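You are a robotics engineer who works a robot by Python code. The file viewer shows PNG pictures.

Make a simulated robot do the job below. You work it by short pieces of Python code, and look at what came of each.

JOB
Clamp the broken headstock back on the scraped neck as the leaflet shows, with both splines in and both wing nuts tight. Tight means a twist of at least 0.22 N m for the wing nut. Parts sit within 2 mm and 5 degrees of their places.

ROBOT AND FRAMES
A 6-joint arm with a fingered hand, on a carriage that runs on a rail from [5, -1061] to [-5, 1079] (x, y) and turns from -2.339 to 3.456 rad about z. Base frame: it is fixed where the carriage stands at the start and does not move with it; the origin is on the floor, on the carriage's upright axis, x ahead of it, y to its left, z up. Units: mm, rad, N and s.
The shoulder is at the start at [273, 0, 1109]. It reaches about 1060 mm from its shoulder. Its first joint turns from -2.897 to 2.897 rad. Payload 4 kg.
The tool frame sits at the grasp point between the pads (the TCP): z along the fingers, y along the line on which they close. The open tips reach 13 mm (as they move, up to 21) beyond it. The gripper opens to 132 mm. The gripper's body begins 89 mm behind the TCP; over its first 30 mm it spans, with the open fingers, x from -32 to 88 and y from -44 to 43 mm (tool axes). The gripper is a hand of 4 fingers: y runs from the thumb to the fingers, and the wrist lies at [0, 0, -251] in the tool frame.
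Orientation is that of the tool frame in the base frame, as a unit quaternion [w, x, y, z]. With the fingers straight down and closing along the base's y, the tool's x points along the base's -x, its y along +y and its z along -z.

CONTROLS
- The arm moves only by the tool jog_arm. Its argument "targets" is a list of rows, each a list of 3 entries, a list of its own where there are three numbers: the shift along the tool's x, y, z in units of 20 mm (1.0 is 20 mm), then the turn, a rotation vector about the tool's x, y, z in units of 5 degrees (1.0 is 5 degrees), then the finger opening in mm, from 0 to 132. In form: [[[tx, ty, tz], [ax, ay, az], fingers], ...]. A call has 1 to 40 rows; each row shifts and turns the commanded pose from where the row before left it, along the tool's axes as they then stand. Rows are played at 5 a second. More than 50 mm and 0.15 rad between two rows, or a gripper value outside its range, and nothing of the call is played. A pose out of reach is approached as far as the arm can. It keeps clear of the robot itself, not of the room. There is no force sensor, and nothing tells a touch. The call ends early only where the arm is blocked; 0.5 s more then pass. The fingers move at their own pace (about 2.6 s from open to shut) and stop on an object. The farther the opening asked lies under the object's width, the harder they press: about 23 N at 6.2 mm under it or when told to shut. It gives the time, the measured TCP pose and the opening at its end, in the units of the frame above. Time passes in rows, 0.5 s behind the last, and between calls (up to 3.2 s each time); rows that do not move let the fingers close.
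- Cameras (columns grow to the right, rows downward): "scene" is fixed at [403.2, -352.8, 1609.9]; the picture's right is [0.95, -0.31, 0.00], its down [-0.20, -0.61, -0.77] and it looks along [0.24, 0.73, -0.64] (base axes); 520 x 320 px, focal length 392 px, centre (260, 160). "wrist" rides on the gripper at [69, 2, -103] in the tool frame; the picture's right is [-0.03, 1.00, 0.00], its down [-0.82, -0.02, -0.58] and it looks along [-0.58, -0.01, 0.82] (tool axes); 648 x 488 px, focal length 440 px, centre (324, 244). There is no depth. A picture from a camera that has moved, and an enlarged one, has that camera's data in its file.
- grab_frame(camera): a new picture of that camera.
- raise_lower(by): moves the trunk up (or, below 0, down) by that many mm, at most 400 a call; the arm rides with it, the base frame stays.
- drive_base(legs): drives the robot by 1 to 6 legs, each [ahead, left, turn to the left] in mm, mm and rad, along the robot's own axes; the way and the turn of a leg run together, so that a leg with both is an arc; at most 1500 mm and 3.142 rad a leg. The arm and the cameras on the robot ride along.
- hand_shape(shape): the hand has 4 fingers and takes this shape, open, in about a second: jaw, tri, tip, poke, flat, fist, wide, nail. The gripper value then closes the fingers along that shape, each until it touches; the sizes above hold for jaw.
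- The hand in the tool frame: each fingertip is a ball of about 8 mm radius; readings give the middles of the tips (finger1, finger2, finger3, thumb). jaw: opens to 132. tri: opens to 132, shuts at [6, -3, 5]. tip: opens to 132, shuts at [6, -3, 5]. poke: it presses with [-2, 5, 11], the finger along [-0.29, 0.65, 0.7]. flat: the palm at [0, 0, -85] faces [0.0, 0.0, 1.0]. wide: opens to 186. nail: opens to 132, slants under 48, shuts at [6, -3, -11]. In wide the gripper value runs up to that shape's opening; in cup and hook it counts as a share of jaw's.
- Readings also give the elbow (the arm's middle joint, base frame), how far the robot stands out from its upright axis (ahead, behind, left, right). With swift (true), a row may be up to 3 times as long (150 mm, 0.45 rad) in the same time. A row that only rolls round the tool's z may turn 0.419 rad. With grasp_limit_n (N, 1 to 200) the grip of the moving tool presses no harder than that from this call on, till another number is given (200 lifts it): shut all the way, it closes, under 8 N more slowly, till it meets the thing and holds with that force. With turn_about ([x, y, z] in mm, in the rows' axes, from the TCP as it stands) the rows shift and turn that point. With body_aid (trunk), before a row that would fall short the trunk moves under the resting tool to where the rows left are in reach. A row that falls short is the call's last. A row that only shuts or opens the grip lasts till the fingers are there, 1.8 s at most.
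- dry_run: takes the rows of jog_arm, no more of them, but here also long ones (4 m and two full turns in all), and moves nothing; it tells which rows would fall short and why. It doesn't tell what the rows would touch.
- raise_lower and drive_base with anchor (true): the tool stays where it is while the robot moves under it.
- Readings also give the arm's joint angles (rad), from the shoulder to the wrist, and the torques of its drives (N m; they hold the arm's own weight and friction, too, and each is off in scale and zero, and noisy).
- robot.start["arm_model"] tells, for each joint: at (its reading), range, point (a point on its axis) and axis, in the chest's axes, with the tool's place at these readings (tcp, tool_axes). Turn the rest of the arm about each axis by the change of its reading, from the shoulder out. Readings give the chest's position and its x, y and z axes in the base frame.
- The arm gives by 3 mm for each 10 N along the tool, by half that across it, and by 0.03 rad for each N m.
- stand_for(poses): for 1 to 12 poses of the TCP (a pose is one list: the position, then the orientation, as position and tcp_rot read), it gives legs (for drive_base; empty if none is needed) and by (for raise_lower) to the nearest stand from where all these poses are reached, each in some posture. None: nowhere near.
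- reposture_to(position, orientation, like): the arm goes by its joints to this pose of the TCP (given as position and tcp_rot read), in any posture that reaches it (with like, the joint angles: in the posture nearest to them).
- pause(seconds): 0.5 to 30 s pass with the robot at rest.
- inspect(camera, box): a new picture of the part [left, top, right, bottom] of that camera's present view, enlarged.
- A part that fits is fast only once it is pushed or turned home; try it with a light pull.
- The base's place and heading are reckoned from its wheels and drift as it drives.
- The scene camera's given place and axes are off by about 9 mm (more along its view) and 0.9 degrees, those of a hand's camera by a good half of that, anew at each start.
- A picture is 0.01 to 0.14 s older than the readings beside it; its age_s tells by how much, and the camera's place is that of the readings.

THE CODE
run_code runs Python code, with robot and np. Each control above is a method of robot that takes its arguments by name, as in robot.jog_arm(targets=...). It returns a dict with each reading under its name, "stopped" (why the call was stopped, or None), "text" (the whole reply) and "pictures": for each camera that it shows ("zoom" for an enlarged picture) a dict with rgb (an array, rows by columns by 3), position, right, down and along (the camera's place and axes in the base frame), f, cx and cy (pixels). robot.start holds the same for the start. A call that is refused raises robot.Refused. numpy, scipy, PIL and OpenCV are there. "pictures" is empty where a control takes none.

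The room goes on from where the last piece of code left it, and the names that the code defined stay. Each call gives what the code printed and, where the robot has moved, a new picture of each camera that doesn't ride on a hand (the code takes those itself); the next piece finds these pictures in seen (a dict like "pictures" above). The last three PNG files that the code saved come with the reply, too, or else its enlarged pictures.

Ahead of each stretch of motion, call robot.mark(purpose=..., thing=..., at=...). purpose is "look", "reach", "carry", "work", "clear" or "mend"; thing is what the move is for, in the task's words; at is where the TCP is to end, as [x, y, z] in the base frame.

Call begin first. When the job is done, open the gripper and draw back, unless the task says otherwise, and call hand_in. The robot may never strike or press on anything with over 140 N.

Request:
begin()

```text
The code runs in /workdir/runs/start0.
t: 0.0
position: [460.4, 282.3, 1274.8]
tcp_rot: [0.0, 0.0, 1.0, 0.0]
grip_width: 132.0
shape: jaw
fingertips: [[17.8, 74.1, 4.8], [-18.5, 73.6, 4.8], [-18.3, -73.6, 5.2], [17.8, -74.5, 4.8]]
joint angles: [-0.981, -0.187, 0.0, 1.885, 0.0, 1.442, -0.59]
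joint torques: [-0.45, -6.83, -0.83, -8.99, 0.02, 0.07, 0.06]
elbow: [254.9, -32.8, 1533.8]
trunk travel left (down, up): [-425.0, 203.0]
robot x, y, heading: [-0.2, -0.7, -0.0]
stands out: [515.0, 300.0, 1310.0, 1291.0]
chest position: [272.8, -0.3, 1109.2]
chest axes: [[1.0, 0.0, 0.0], [0.0, 1.0, 0.0], [0.0, 0.0, 1.0]]
at 0 s; pictures: scene
```

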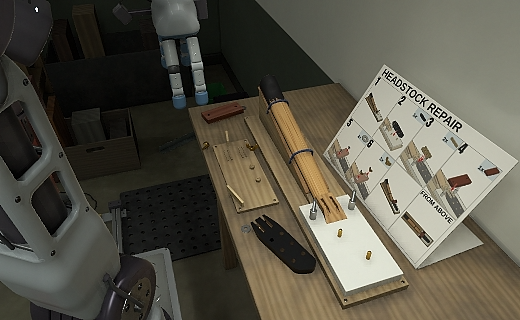

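```python
import numpy as np, json
from PIL import Image
print(robot.start.keys())
print(robot.start['arm_model'])
def save(p,name):
    Image.fromarray(np.asarray(p['rgb']).astype(np.uint8)).save(name)
r=robot.inspect(camera='scene',box=[320,55,520,275])
p=r['pictures']['zoom']; save(p,'leaf.png'); print(p['rgb'].shape,{k:v for k,v in p.items() if k!='rgb'})
r=robot.inspect(camera='scene',box=[190,90,330,230]); save(r['pictures']['zoom'],'parts.png')
r=robot.inspect(camera='scene',box=[230,170,420,315]); save(r['pictures']['zoom'],'jig.png')
```

```text
dict_keys(['stopped', 'text', 't', 'position', 'tcp_rot', 'grip_width', 'shape', 'fingertips', 'joint angles', 'joint torques', 'elbow', 'trunk travel left (down, up)', 'robot x, y, heading', 'stands out', 'chest position', 'chest axes', 'pictures', 'arm_model'])
{'at': [-0.98157, -0.18658, 0.0, 1.88548, 0.0, 1.44251, -0.58922], 'range': [[-2.86234, 2.86234], [-1.46608, 2.05949], [0.0, 0.0], [0.03491, 2.56563], [-2.86234, 2.86234], [-2.00713, 2.00713], [-3.00197, 3.00197]], 'point': [[0.0, 0.0, -162.5], [0.0, 0.0, 0.0], [-13.1, -19.6, 125.0], [-21.8, -32.6, 424.1], [47.3, 70.8, 448.4], [188.3, 281.6, 415.7], [188.3, 281.6, 345.7]], 'axis': [[0.0, 0.0, -1.0], [-0.8313, 0.5558, 0.0], [0.0, 0.0, 0.0], [-0.8313, 0.5558, 0.0], [0.5512, 0.8245, -0.1279], [-0.8314, 0.5557, -0.0001], [0.0001, 0.0, -1.0]], 'slides': [False, False, False, False, False, False, False], 'tcp': [188.3, 281.6, 164.4], 'tool_axes': [[-1.0, 0.0, -0.0001], [0.0, 1.0, 0.0], [0.0001, 0.0, -1.0]]}
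(320, 520, 3) {'position': array([ 403.2, -352.8, 1609.9]), 'right': array([ 0.9495, -0.3139,  0.    ]), 'down': array([-0.2007, -0.6071, -0.7689]), 'along': array([ 0.2413,  0.7301, -0.6394]), 'f': 570.3, 'cx': 141.8, 'cy': 152.7, 'age_s': 0.117}
at 0 s; pictures: leaf.png, parts.png, jig.png
```

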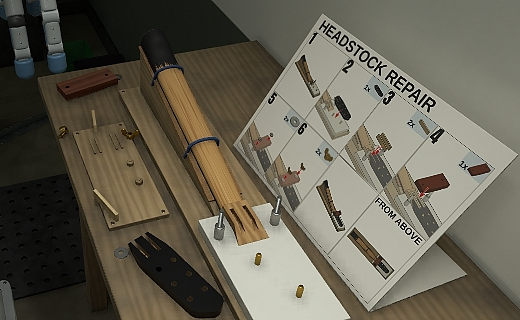

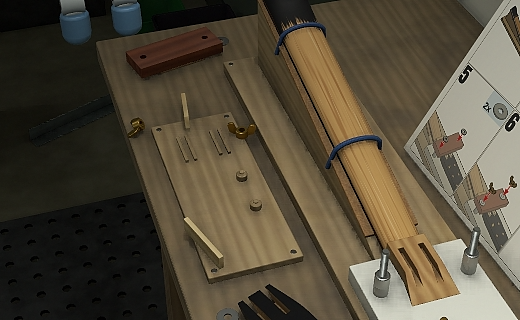

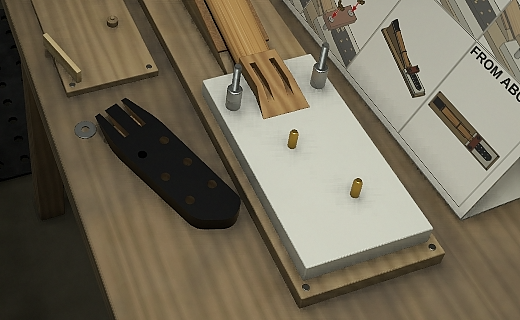

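```python
import cv2
def zoom(cam,box):
    r=robot.inspect(camera=cam,box=list(box)); return r['pictures']['zoom']
def mosaic(cam,box,nx,ny):
    l,t,r_,b=box
    w=(r_-l)/nx; h=(b-t)/ny
    rows=[]
    for j in range(ny):
        row=[]
        for i in range(nx):
            p=zoom(cam,[l+i*w,t+j*h,l+(i+1)*w,t+(j+1)*h]); row.append(np.asarray(p['rgb']))
        rows.append(np.hstack(row))
    return np.vstack(rows)
m=mosaic('scene',[325,60,325+195,60+240],3,6)
print(m.shape)
Image.fromarray(m).save('leaf_big.png')
```

```text
(1920, 1560, 3)
at 0 s; pictures: leaf_big.png
```

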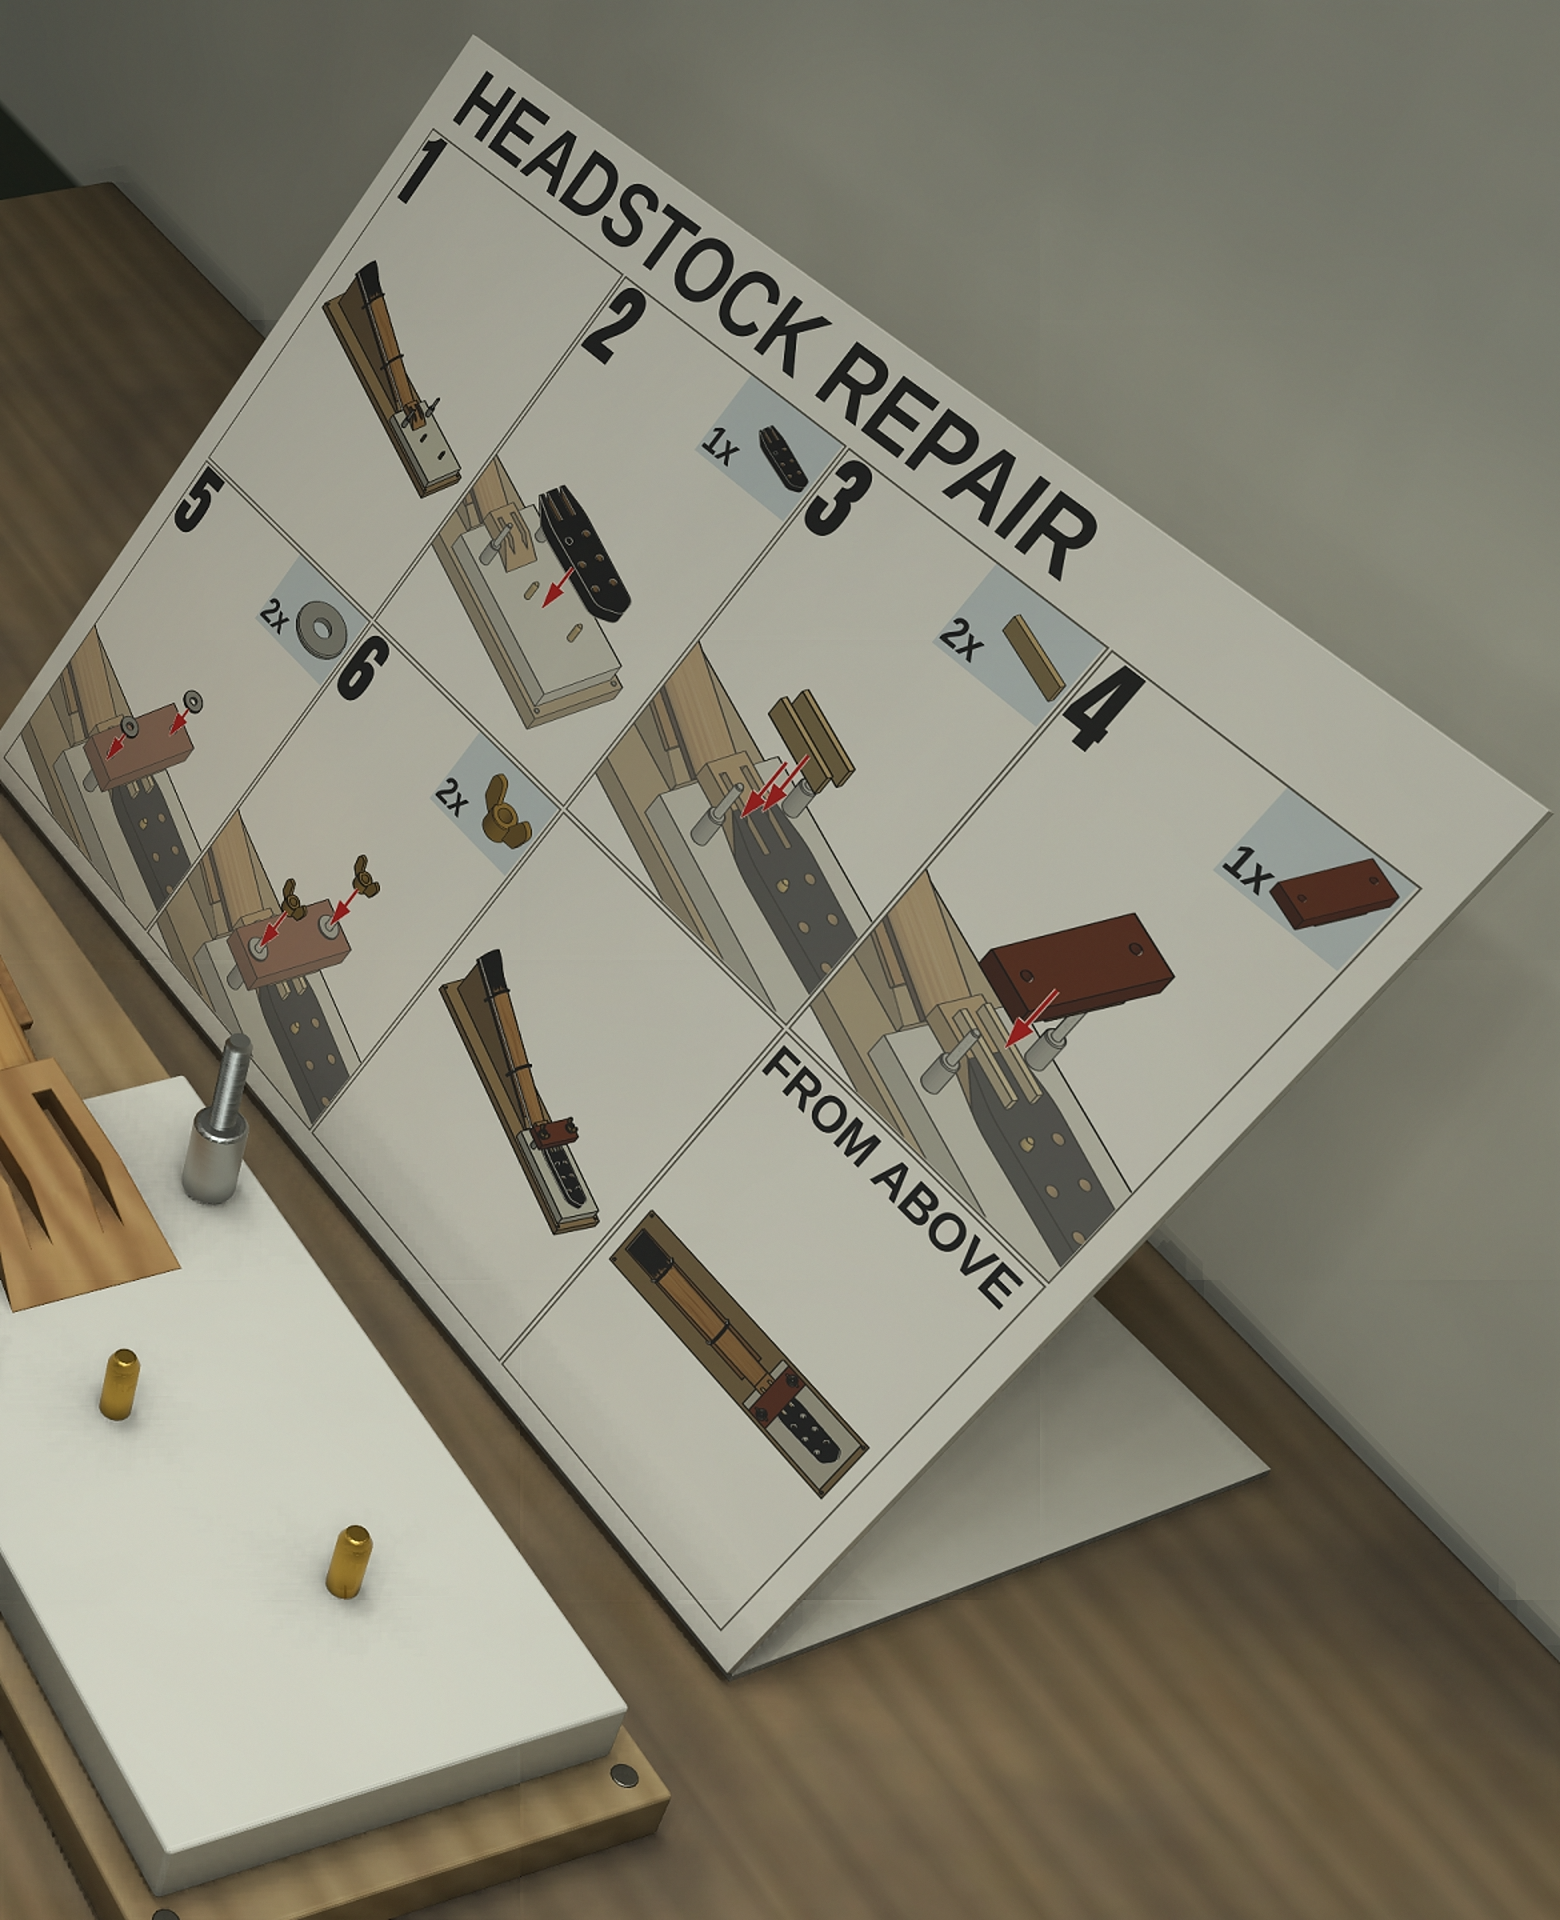

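```python
m=mosaic('scene',[190,90,190+195,90+200],3,5)
Image.fromarray(m).save('parts_big.png')
r=robot.grab_frame(camera='wrist'); w0=r['pictures']['wrist']; save(w0,'w0.png'); print({k:v for k,v in w0.items() if k!='rgb'})
print(r['text'])
```

```text
{'position': array([ 391.3,  283.9, 1378.2]), 'right': array([ 0.0271,  0.9997, -0.    ]), 'down': array([ 0.8161, -0.0221,  0.5775]), 'along': array([ 0.5773, -0.0157, -0.8164]), 'f': 440.2, 'cx': 324.0, 'cy': 244.0, 'age_s': 0.108}
taken
at 0 s; pictures: parts_big.png, w0.png
```

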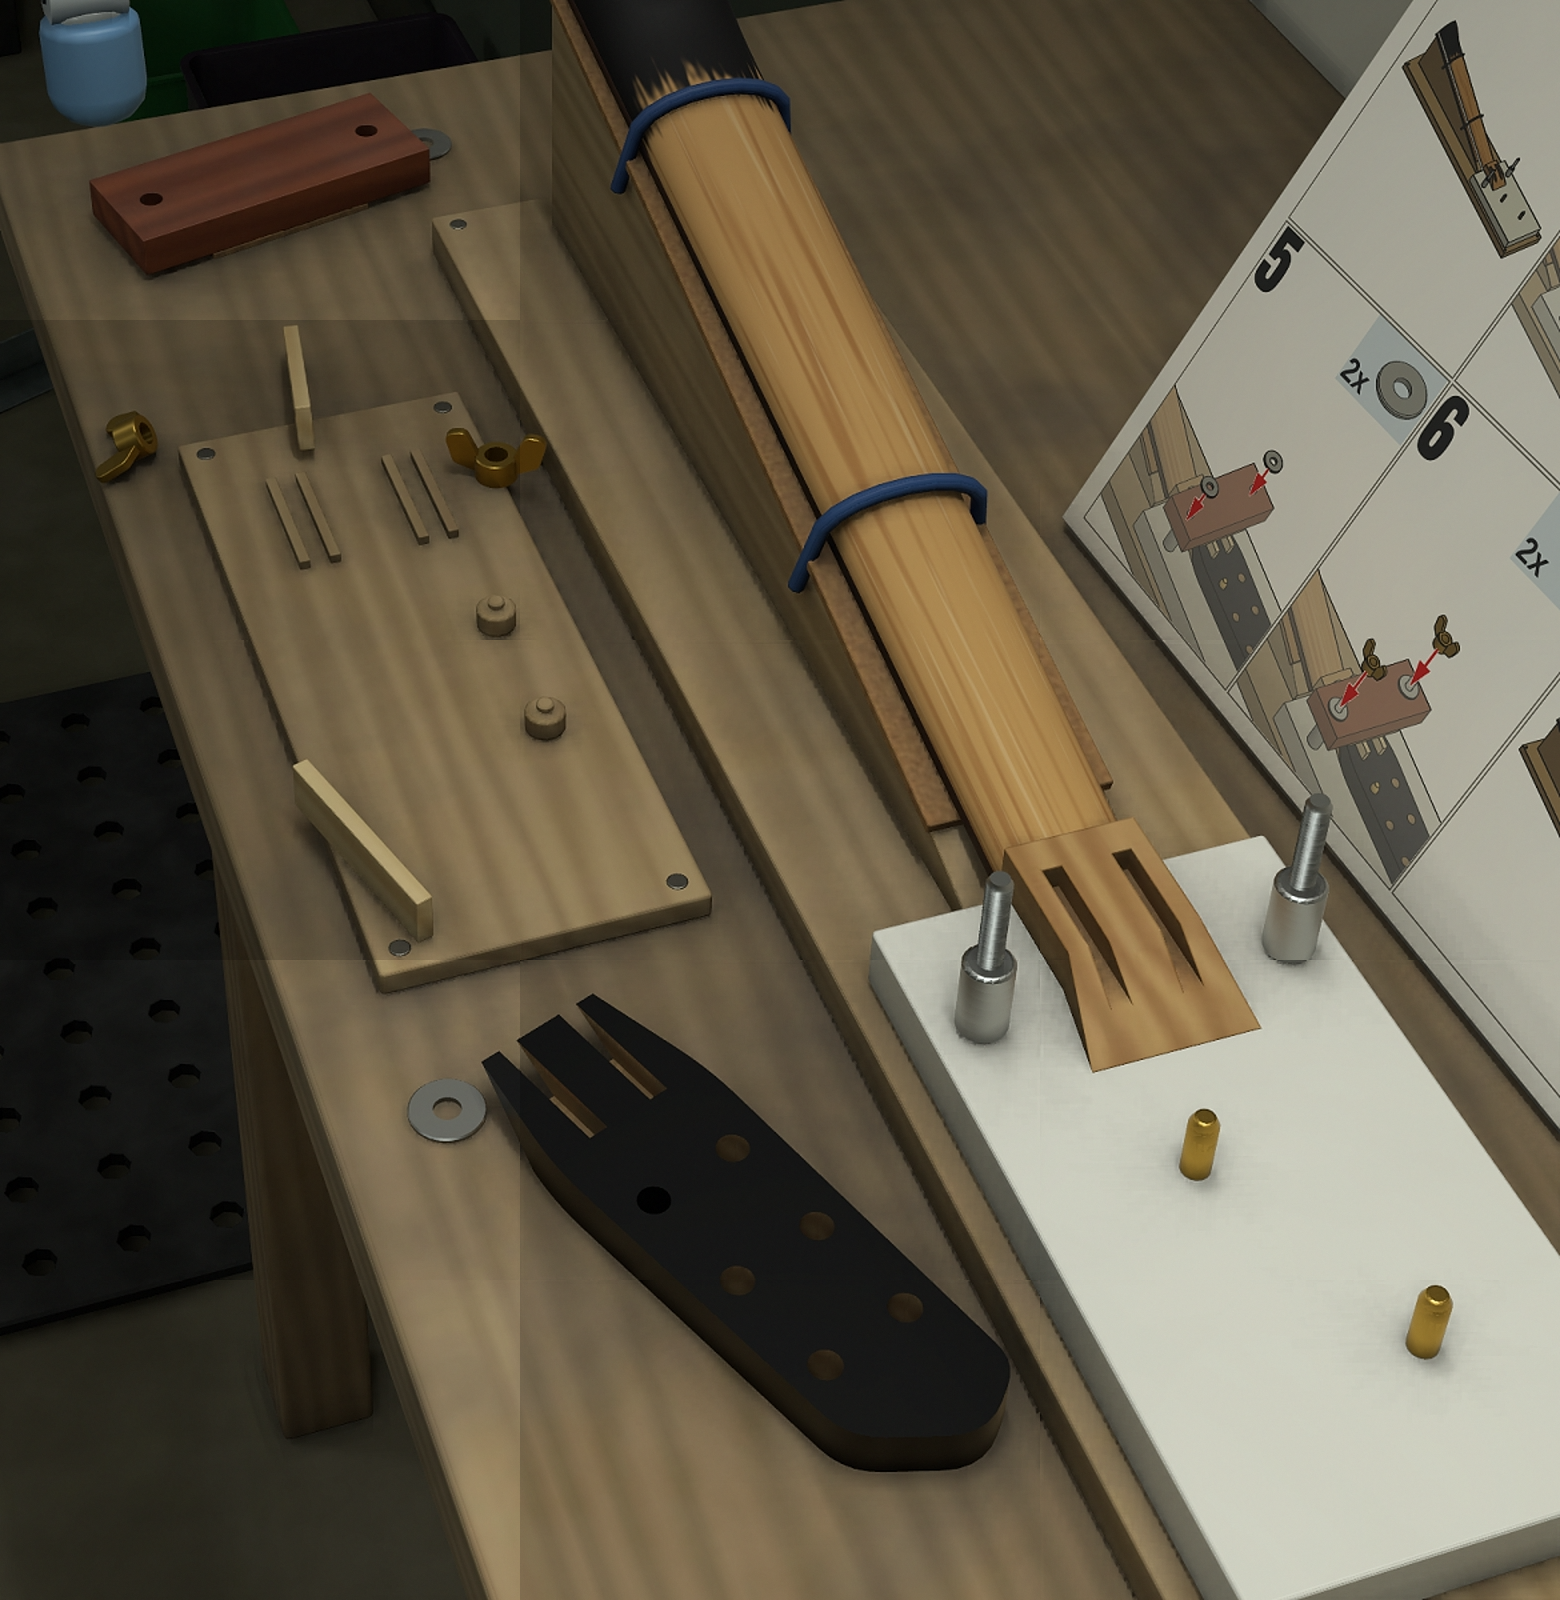

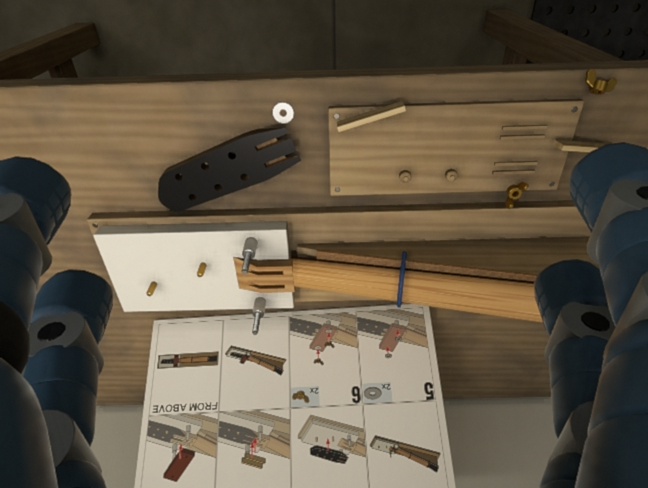

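```python
def big(cam,box,scale=6):
    """stitched enlarged picture; returns dict like a picture"""
    full=robot.grab_frame(camera=cam)['pictures'][cam]
    H,W=full['rgb'].shape[:2]
    tw,th=W/scale,H/scale
    l,t,r_,b=box
    nx=int(np.ceil((r_-l)/tw-1e-6)); ny=int(np.ceil((b-t)/th-1e-6))
    l=min(l,W-nx*tw); t=min(t,H-ny*th)
    rows=[];first=None
    for j in range(ny):
        row=[]
        for i in range(nx):
            p=zoom(cam,[l+i*tw,t+j*th,l+(i+1)*tw,t+(j+1)*th]); row.append(np.asarray(p['rgb']))
            if first is None: first=p
            last=p
        rows.append(np.hstack(row))
    out=dict(first); out['rgb']=np.vstack(rows)
    #print(first['f'],first['cx'],first['cy'],last['f'],last['cx'],last['cy'])
    return out
p=zoom('wrist',[108,81.33,216,162.67]); print(p['rgb'].shape,{k:v for k,v in p.items() if k!='rgb'})
p=zoom('wrist',[108,81,216,162]); print(p['rgb'].shape,{k:v for k,v in p.items() if k!='rgb'})
W0a=big('wrist',[80,90,404,334],4); save(W0a,'w0a.png'); print(W0a['rgb'].shape,W0a['f'],W0a['cx'],W0a['cy'])
W0b=big('wrist',[324,50,648,294],4); save(W0b,'w0b.png'); print(W0b['f'],W0b['cx'],W0b['cy'])
```

```text
(488, 648, 3) {'position': array([ 391.3,  283.9, 1378.2]), 'right': array([ 0.0271,  0.9997, -0.    ]), 'down': array([ 0.8161, -0.0221,  0.5775]), 'along': array([ 0.5773, -0.0157, -0.8164]), 'f': 2639.2, 'cx': 1295.2, 'cy': 975.4, 'age_s': 0.108}
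(488, 648, 3) {'position': array([ 391.3,  283.9, 1378.2]), 'right': array([ 0.0271,  0.9997, -0.    ]), 'down': array([ 0.8161, -0.0221,  0.5775]), 'along': array([ 0.5773, -0.0157, -0.8164]), 'f': 2641.3, 'cx': 1296.0, 'cy': 979.0, 'age_s': 0.108}
(976, 1296, 3) 1760.9 976.0 616.0
1760.9 0.0 776.0
at 0 s; pictures: w0a.png, w0b.png
```

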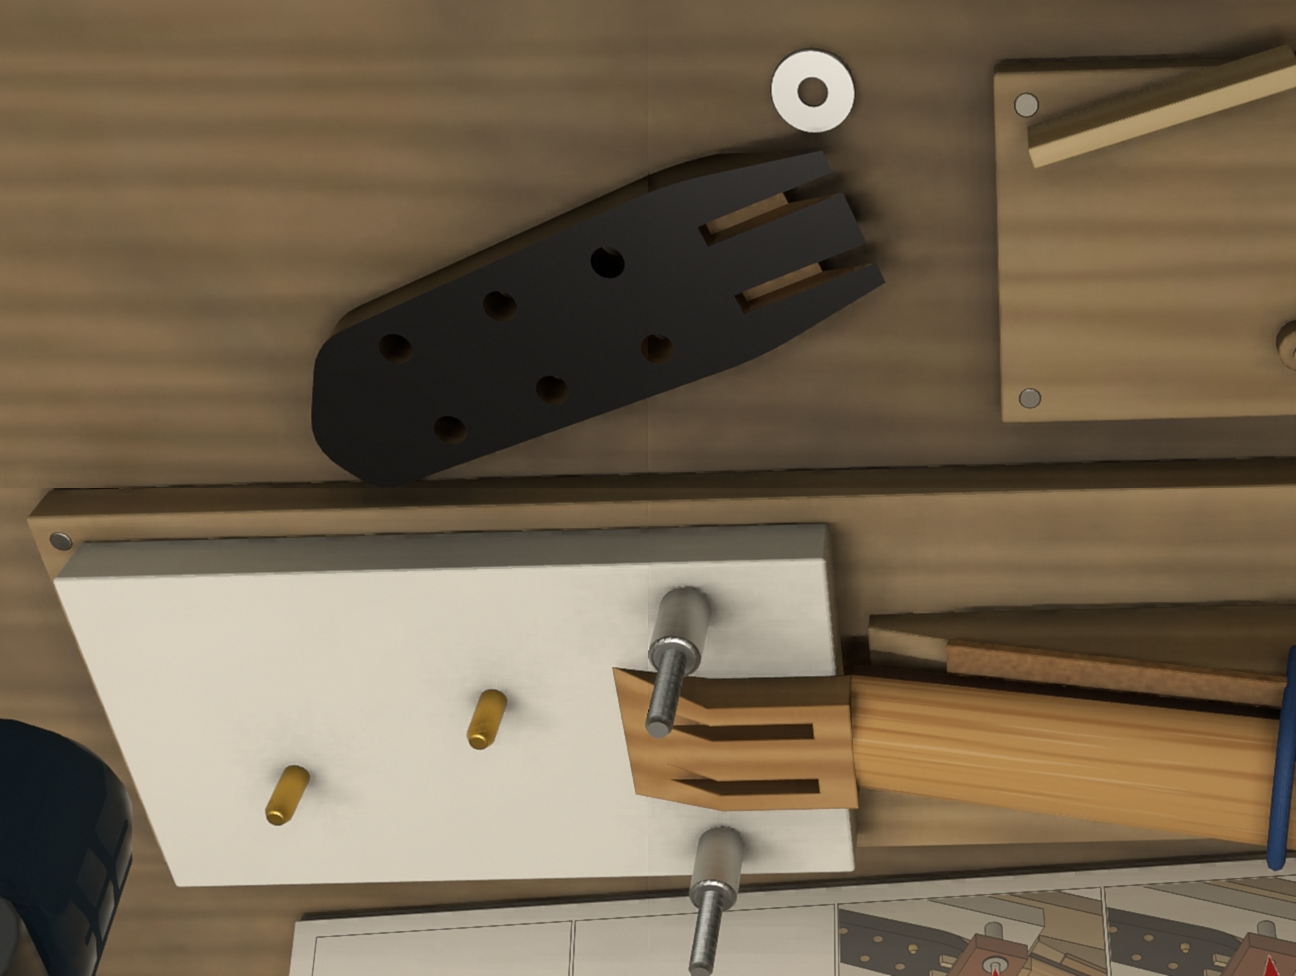

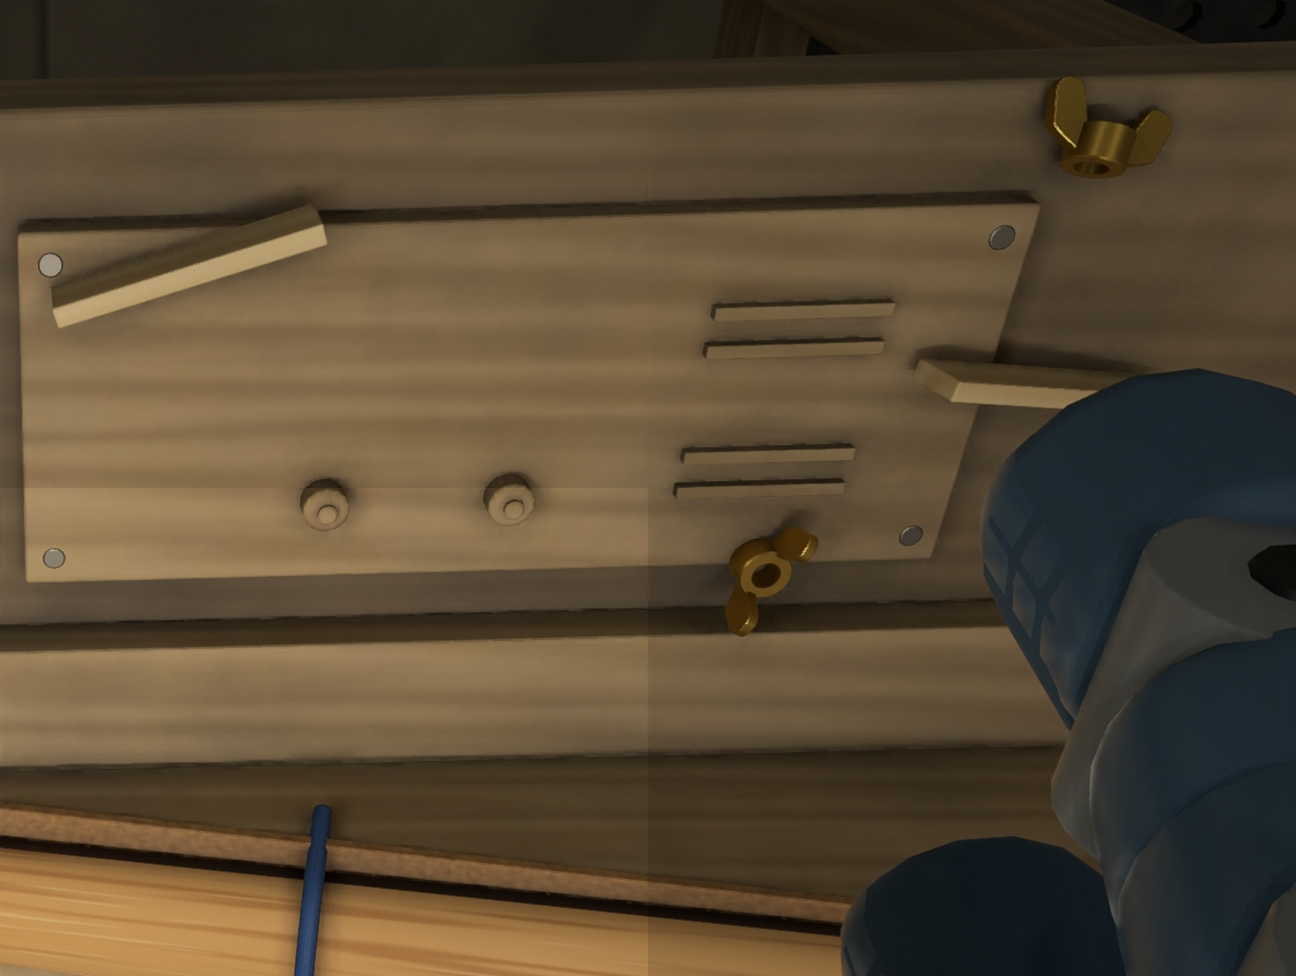

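```python
from scipy.spatial.transform import Rotation as Rot
from scipy.optimize import least_squares
s0=robot.grab_frame(camera='scene')['pictures']['scene']
print({k:v for k,v in s0.items() if k!='rgb'})
def camof(p,f=None,cx=None,cy=None):
    return dict(position=np.array(p['position'],float),right=np.array(p['right'],float),down=np.array(p['down'],float),along=np.array(p['along'],float),f=f or p['f'],cx=p['cx'] if cx is None else cx,cy=p['cy'] if cy is None else cy)
SP=camof(s0,s0['f']*8,560,560)
def ray(c,uv):
    d=c['along']+c['right']*(uv[0]-c['cx'])/c['f']+c['down']*(uv[1]-c['cy'])/c['f']
    return np.array(c['position'],float),d/np.linalg.norm(d)
def proj(c,P):
    d=np.asarray(P,float)-c['position']; z=d@c['along']
    return np.stack([c['cx']+c['f']*(d@c['right'])/z,c['cy']+c['f']*(d@c['down'])/z],-1)
def onz(c,uv,z):
    o,d=ray(c,uv); return o+d*(z-o[2])/d[2]
def tri(obs):
    A=np.zeros((3,3));b=np.zeros(3);R=[]
    for c,uv in obs:
        o,d=ray(c,uv);M=np.eye(3)-np.outer(d,d);A+=M;b+=M@o;R.append((o,M))
    P=np.linalg.solve(A,b); return P,[round(float(np.linalg.norm(M@(P-o))),2) for o,M in R]
np.set_printoptions(precision=2,suppress=True,linewidth=160)
pts={'washA':((447,1109),W0a,(812,91)),'scr1':((399,947),W0a,(1026,104)),'scr2':((677,881),W0a,(1029,397)),'scr3':((206,453),W0b,(1001,237)),'scr4':((443,407),W0b,(910,535)),
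'pin1':((1206,1114),W0a,(480,740)),'pin2':((1438,1293),W0a,(276,816)),'studL':((1000,877),W0a,(658,729)),'studR':((1319,799),W0a,(700,969)),
'scarfL':((1093,1072),W0a,(612,667)),'scarfR':((1260,1027),W0a,(636,793)),
'h1':((653,1199),W0a,(607,262)),'h2':((732,1147),W0a,(656,348)),'h3':((738,1280),W0a,(499,305)),'h4':((817,1225),W0a,(551,389)),'h5':((826,1364),W0a,(394,347)),'h6':((905,1307),W0a,(450,429)),
'nutB':((496,454),W0b,(766,573))}
for k,(a,W,b) in pts.items(): print(k,*tri([(SP,a),(W,b)]))
```

```text
{'position': array([ 403.2, -352.8, 1609.9]), 'right': array([ 0.9495, -0.3139,  0.    ]), 'down': array([-0.2007, -0.6071, -0.7689]), 'along': array([ 0.2413,  0.7301, -0.6394]), 'f': 392.1, 'cx': 260.0, 'cy': 160.0, 'age_s': 0.117}
washA [558.33 234.07 892.93] [4.12, 4.12]
scr1 [560.99 293.71 900.82] [4.21, 4.21]
scr2 [652.47 293.86 899.72] [3.95, 3.95]
scr3 [561.81 555.57 899.01] [4.86, 4.86]
scr4 [654.19 557.18 896.71] [4.52, 4.52]
pin1 [740.59 119.42 951.3 ] [3.33, 3.33]
pin2 [769.59  47.54 951.78] [3.01, 3.01]
studL [706.49 185.54 989.56] [2.9, 2.9]
studR [805.41 185.79 988.5 ] [3.11, 3.11]
scarfL [728.85 159.   929.74] [3.02, 3.02]
scarfR [781.97 159.29 929.62] [2.92, 2.92]
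h1 [601.1  172.64 907.37] [3.72, 3.72]
h2 [628.85 183.09 907.17] [3.73, 3.73]
h3 [613.82 139.08 907.22] [3.81, 3.81]
h4 [641.57 149.67 907.17] [3.69, 3.69]
h5 [626.25 105.62 907.66] [3.8, 3.8]
h6 [654.19 116.48 907.07] [3.45, 3.45]
nutB [660.86 511.33 906.45] [4.55, 4.55]
at 0 s; pictures: none, as the robot has not moved
```

```python
import time, pickle
from scipy.ndimage import map_coordinates, gaussian_filter
print({k:robot.start[k] for k in ['position','tcp_rot','fingertips','joint angles']})
def q2R(q): return Rot.from_quat([q[1],q[2],q[3],q[0]]).as_matrix()
def R2q(R):
    x,y,z,w=Rot.from_matrix(R).as_quat(); return [float(w),float(x),float(y),float(z)]
PICS={}
last=robot.start
def snap(name,cam='wrist',scale=4,box=None):
    if box is None: box=[0,0,648,488] if cam=='wrist' else [175,60,435,300]
    if cam=='scene': scale=8
    p=big(cam,box,scale)
    c=camof(p); c['rgb']=p['rgb']; c['cam']=cam; c['name']=name
    c['tcp']=np.array(last['position'],float); c['R']=q2R(last['tcp_rot']); c['tips']=np.array(last['fingertips'],float); c['w']=last['grip_width']
    PICS[name]=c; return c
t=time.time()
S0=snap('S0','scene'); W0=snap('W0','wrist',4)
print(time.time()-t,S0['rgb'].shape,W0['rgb'].shape,S0['f'],S0['cx'],S0['cy'],W0['f'],W0['cx'],W0['cy'])
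def sample(c,P):
    uv=proj(c,P)-0.5
    return cv2.remap(c['rgb'],uv[...,0].astype(np.float32),uv[...,1].astype(np.float32),cv2.INTER_LINEAR)
def rect(c,cen,hx,hy=None,res=0.1):
    """top view on plane z=cen[2]; picture right = +x, up = +y"""
    hy=hy or hx
    xs=np.arange(-hx,hx,res)+res/2; ys=-(np.arange(-hy,hy,res)+res/2)
    X,Y=np.meshgrid(xs+cen[0],ys+cen[1]); return sample(c,np.stack([X,Y,np.full_like(X,cen[2])],-1))
def crop(c,uv,h,z=1):
    u,v=int(round(uv[0])),int(round(uv[1]))
    im=cv2.copyMakeBorder(c['rgb'],h,h,h,h,cv2.BORDER_CONSTANT)[v:v+2*h,u:u+2*h]
    return cv2.resize(im,None,fx=z,fy=z,interpolation=cv2.INTER_CUBIC)
def out(im,name): Image.fromarray(np.ascontiguousarray(im).astype(np.uint8)).save(name)
def gam(im,g=0.6): return (255*(im/255.)**g).astype(np.uint8)
a=crop(S0,(130+120,445+240),110,3); b=crop(W0,(1296+1105,200+130),110,3)
c_=crop(S0,(496+120,460+240),110,3); d=crop(W0,(1296+770,200+580),110,3)
out(gam(np.vstack([np.hstack([a,b]),np.hstack([c_,d])]),0.7),'nuts.png')
```

```text
{'position': [460.4, 282.3, 1274.8], 'tcp_rot': [0.0, 0.0, 1.0, 0.0], 'fingertips': [[17.8, 74.1, 4.8], [-18.5, 73.6, 4.8], [-18.3, -73.6, 5.2], [17.8, -74.5, 4.8]], 'joint angles': [-0.981, -0.187, 0.0, 1.885, 0.0, 1.442, -0.59]}
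17.49799108505249 (1920, 2080, 3) (1952, 2592, 3) 3136.6 680.0 800.0 1760.9 1296.0 976.0
at 0 s; pictures: nuts.png
```

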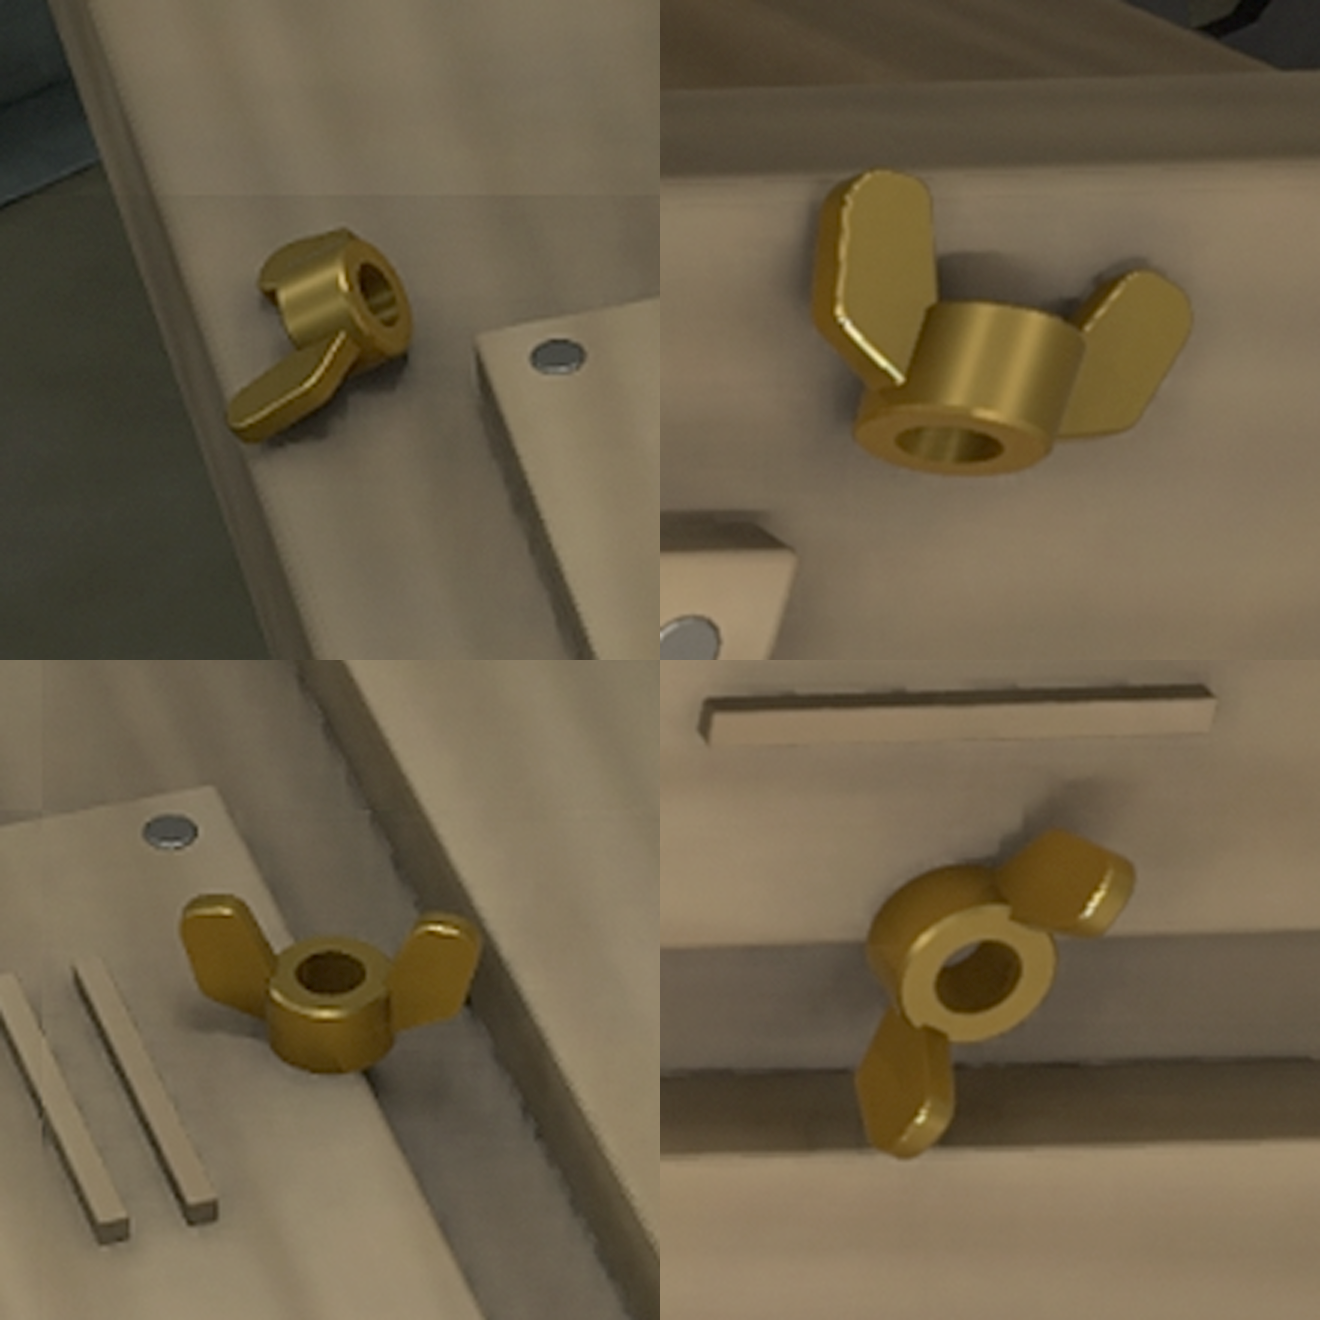

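```python
def fitcircle(c,P0,r0,dr=1.2,pol=0,arc=None,it=3,fixr=False,dbg=None):
    P=np.array(P0,float); r=r0
    img=c['rgb']
    for k in range(it):
        th=np.linspace(0,2*np.pi,90,endpoint=False) if arc is None else np.radians(np.linspace(arc[0],arc[1],60))
        d=dr if k==0 else dr*0.6
        rs=np.arange(r-d,r+d,0.02)
        Q=P+np.stack([np.outer(np.cos(th),rs),np.outer(np.sin(th),rs),np.zeros((len(th),len(rs)))],-1)
        s=gaussian_filter(sample(c,Q).astype(float),(0.7,6,0),mode='nearest')
        g=np.gradient(s,axis=1)
        g=np.linalg.norm(g,axis=2) if pol==0 else pol*g.sum(2)
        i=g.argmax(1); w=g.max(1); w=np.clip(w/np.median(w),0,1)
        E=np.stack([P[0]+rs[i]*np.cos(th),P[1]+rs[i]*np.sin(th)],1)
        f=lambda x:(np.hypot(E[:,0]-x[0],E[:,1]-x[1])-(r0 if fixr else x[2]))*w
        x=least_squares(f,[P[0],P[1],r],loss='cauchy',f_scale=0.08).x
        P[:2]=x[:2]; r=r0 if fixr else x[2]
    res=np.median(np.abs(f(x)))
    if dbg is not None:
        h=r0+4; rs_=2*h/200
        im=gam(rect(c,P,h,res=rs_)[:200,:200]).copy()
        cv2.circle(im,(1600,1600),int(r/rs_*16),(255,0,0),1,cv2.LINE_AA,4); dbg.append(im)
    return P,r,res
def sheet(ims,n=7):
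    ims=list(ims)
    while len(ims)%n: ims.append(np.zeros_like(ims[0]))
    return np.vstack([np.hstack(ims[i:i+n]) for i in range(0,len(ims),n)])
OBS={}
def addobs(pic,name,uv,sig=1.0): OBS[(pic,name)]=(np.array(uv,float),sig)
rad={'washA':12,'scr1':3.4,'scr2':3.4,'scr3':3.4,'scr4':3.4,'pin1':2.5,'pin2':2.5,'studL':3.2,'studR':3.2,**{f'h{i}':5 for i in range(1,7)}}
dbg=[]
for k,(a,W,b) in pts.items():
    if k not in rad: continue
    P,_=tri([(SP,a),(W,b)])
    for pic,c,uv in (('S0',SP,a),('W0',W,b)):
        P0=onz(c,uv,P[2])
        Pc,r,res=fitcircle(PICS[pic],P0,rad[k],dbg=dbg)
        print(k,pic,Pc,round(r,2),round(res,3))
        addobs(pic,k,proj(PICS[pic],Pc))
out(sheet(dbg,6),'dbg.png')
```

```text
washA S0 [562.24 235.42 892.93] 11.65 0.083
washA W0 [554.34 233.98 892.93] 11.49 0.019
scr1 S0 [565.4  294.91 900.82] 3.57 0.039
scr1 W0 [556.92 293.34 900.82] 3.03 0.02
scr2 S0 [656.61 295.84 899.72] 3.52 0.04
scr2 W0 [648.6  293.48 899.72] 3.5 0.042
scr3 S0 [566.56 558.03 899.01] 3.57 0.089
scr3 W0 [556.94 554.13 899.01] 3.51 0.026
scr4 S0 [658.64 560.94 896.71] 3.59 0.06
scr4 W0 [649.57 555.36 896.71] 3.44 0.065
pin1 S0 [743.89 120.71 951.3 ] 2.63 0.085
pin1 W0 [737.39 118.84 951.3 ] 3.0 0.067
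pin2 S0 [772.84  49.16 951.78] 2.62 0.078
pin2 W0 [766.83  47.6  951.78] 3.05 0.084
studL S0 [709.56 186.95 989.56] 2.94 0.022
studL W0 [703.29 185.29 989.56] 2.94 0.021
studR S0 [809.04 187.76 988.5 ] 2.94 0.041
studR W0 [801.76 185.7  988.5 ] 3.91 0.205
h1 S0 [605.05 173.59 907.37] 4.86 0.02
h1 W0 [597.28 172.65 907.37] 4.8 0.018
h2 S0 [632.79 184.3  907.17] 4.89 0.033
h2 W0 [625.08 183.24 907.17] 4.82 0.03
h3 S0 [617.6  140.41 907.22] 4.88 0.023
h3 W0 [610.15 139.23 907.22] 4.84 0.024
h4 S0 [645.32 150.99 907.17] 4.88 0.046
h4 W0 [637.89 149.88 907.17] 4.83 0.039
h5 S0 [629.99 106.81 907.66] 4.88 0.023
h5 W0 [622.71 106.04 907.66] 4.84 0.023
h6 S0 [657.82 117.73 907.07] 4.87 0.038
h6 W0 [650.74 116.5  907.07] 4.87 0.021
at 0 s; pictures: dbg.png
```

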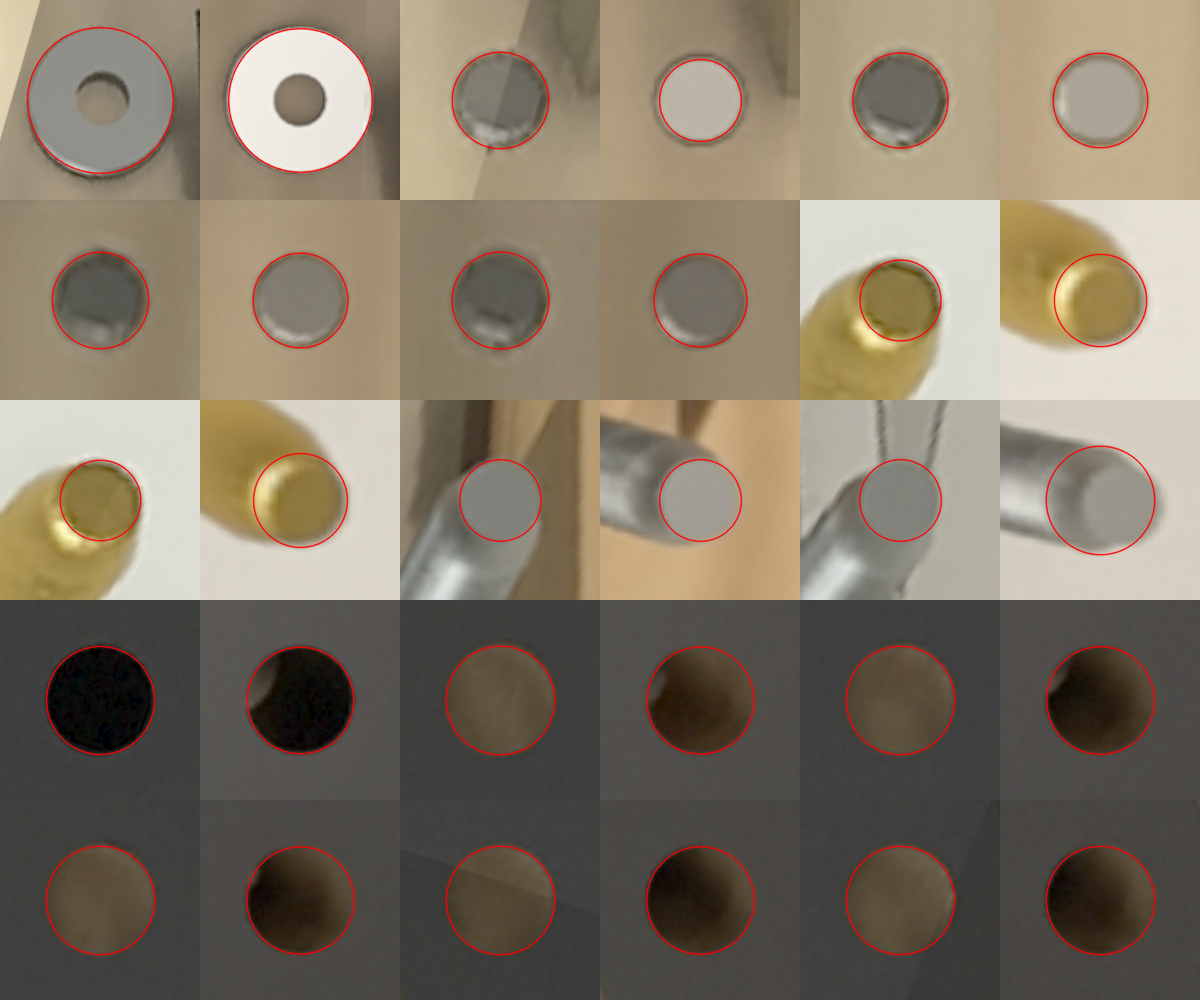

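```python
from scipy.spatial.transform import Slerp
from scipy.interpolate import PchipInterpolator
R0=q2R([0,0,1,0])
def Rz(d): return Rot.from_euler('z',d,degrees=True).as_matrix()
def Ryaw(d): return Rz(d)@R0
CMD={'P':np.array([460.7,281.8,1274.3]),'R':R0.copy(),'g':132.0}
LOG=[]
def rows_of(poses):
    P,R=CMD['P'],CMD['R']; rows=[]
    for p,r,g in poses:
        t=R.T@(p-P)/20; a=Rot.from_matrix(R.T@r).as_rotvec(degrees=True)/5
        rows.append([[float(x) for x in t],[float(x) for x in a],float(g)]); P,R=p,r
    return rows
def plan(way,v=45.,w=0.135,nmin=2,ease=True,start=None):
    """way: list of (P,R,g) via points (None keeps the one before); a smooth path through them"""
    s0=start or (CMD['P'],CMD['R'],CMD['g'])
    Ps=[np.array(s0[0],float)];Rs=[s0[1]];gs=[s0[2]]
    for p,r,g in way:
        Ps.append(Ps[-1] if p is None else np.array(p,float)); Rs.append(Rs[-1] if r is None else r); gs.append(gs[-1] if g is None else g)
    vs=np.broadcast_to(v,(len(way),))
    d=[max(np.linalg.norm(Ps[i+1]-Ps[i])/vs[i],Rot.from_matrix(Rs[i].T@Rs[i+1]).magnitude()/w,0.3) for i in range(len(way))]
    s=np.r_[0,np.cumsum(d)]
    fP=PchipInterpolator(s,np.array(Ps)); fR=Slerp(s,Rot.from_matrix(np.array(Rs)))
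    n=max(nmin,int(np.ceil(s[-1]+(1.5 if ease else 0))))
    while True:
        if ease and n>2:
            k=np.arange(n); wt=np.minimum(1,np.minimum((k+1)/2.5,(n-k)/2.5))
        else: wt=np.ones(n)
        u=np.clip(np.cumsum(wt)/wt.sum()*s[-1],0,s[-1])
        PP=fP(u);RR=fR(u).as_matrix();G=np.interp(u,s,gs)
        dp=np.linalg.norm(np.diff(np.vstack([Ps[0],PP]),axis=0),axis=1)
        allR=[Rs[0]]+list(RR); da=[Rot.from_matrix(allR[i].T@allR[i+1]).magnitude() for i in range(n)]
        if dp.max()<49.5 and max(da)<0.148: break
        n+=1
    return [(PP[i],RR[i],float(G[i])) for i in range(n)]
def status(r):
    global last
    last=r
    P=np.array(r['position']);R=q2R(r['tcp_rot'])
    e=Rot.from_matrix(R@CMD['R'].T).as_rotvec(degrees=True)
    print(f"t={r['t']} stop={r['stopped']} P={P} dP={P-CMD['P']} dR={e} w={r['grip_width']} q={r['joint angles']}")
    LOG.append((CMD['P'].copy(),CMD['R'].copy(),CMD['g'],{k:v for k,v in r.items() if k!='pictures'}))
def play(poses,**kw):
    for i in range(0,len(poses),40):
        ch=poses[i:i+40]
        r=robot.jog_arm(targets=rows_of(ch),**kw)
        CMD['P'],CMD['R'],CMD['g']=np.array(ch[-1][0]),ch[-1][1],ch[-1][2]
        status(r)
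        if r['stopped']: print('STOPPED',r['text']); break
    return r
def dry(poses):
    r=robot.dry_run(targets=rows_of(poses[:40])); print(len(poses),r['text']); return r
def hold(n,g=None): return [(CMD['P'].copy(),CMD['R'].copy(),CMD['g'] if g is None else g)]*n
pl=plan([([621,161,1050],Ryaw(-69.4),110)])
dry(pl)
robot.mark(purpose='reach',thing='headstock',at=[621,161,901])
r=play(pl); print(r['text'])
W1=snap('W1'); out(cv2.resize(W1['rgb'],None,fx=.5,fy=.5,interpolation=cv2.INTER_AREA),'w.png')
```

```text
11 every row is in reach
fingertips at the last pose, as now bent (base frame): [[684.0, 204.0, 1044.0], [697.0, 170.0, 1044.0], [559.0, 118.0, 1044.0], [546.0, 152.0, 1044.0]]
t=2.6 stop=None P=[ 622.8  160.6 1048. ] dP=[ 1.8 -0.4 -2. ] dR=[ 0.13  0.19 -0.14] w=108.8 q=[-0.429, 0.099, 0.0, 2.22, 0.003, 0.824, 0.07]
t: 2.6
position: [622.8, 160.6, 1048.0]
tcp_rot: [-0.002, 0.57, 0.821, 0.0]
grip_width: 108.8
shape: jaw
fingertips: [[18.1, 62.6, 5.2], [-18.1, 62.1, 5.7], [-17.7, -62.2, 4.7], [17.8, -63.4, 5.3]]
joint angles: [-0.429, 0.099, 0.0, 2.22, 0.003, 0.824, 0.07]
joint torques: [-0.9, -13.21, -0.42, -7.4, -0.08, -0.04, 0.05]
elbow: [348.4, 34.6, 1526.0]
joints allow a turn about the tool's z of: [2.793, -2.967]
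trunk travel left (down, up): [-425.0, 203.0]
robot x, y, heading: [-0.2, -0.7, -0.0]
stands out: [703.0, 300.0, 1310.0, 1291.0]
chest position: [272.8, -0.3, 1109.1]
chest axes: [[1.0, 0.0, 0.0], [0.0, 1.0, 0.0], [0.0, 0.0, 1.0]]
at 3 s; pictures: scene, w.png
```

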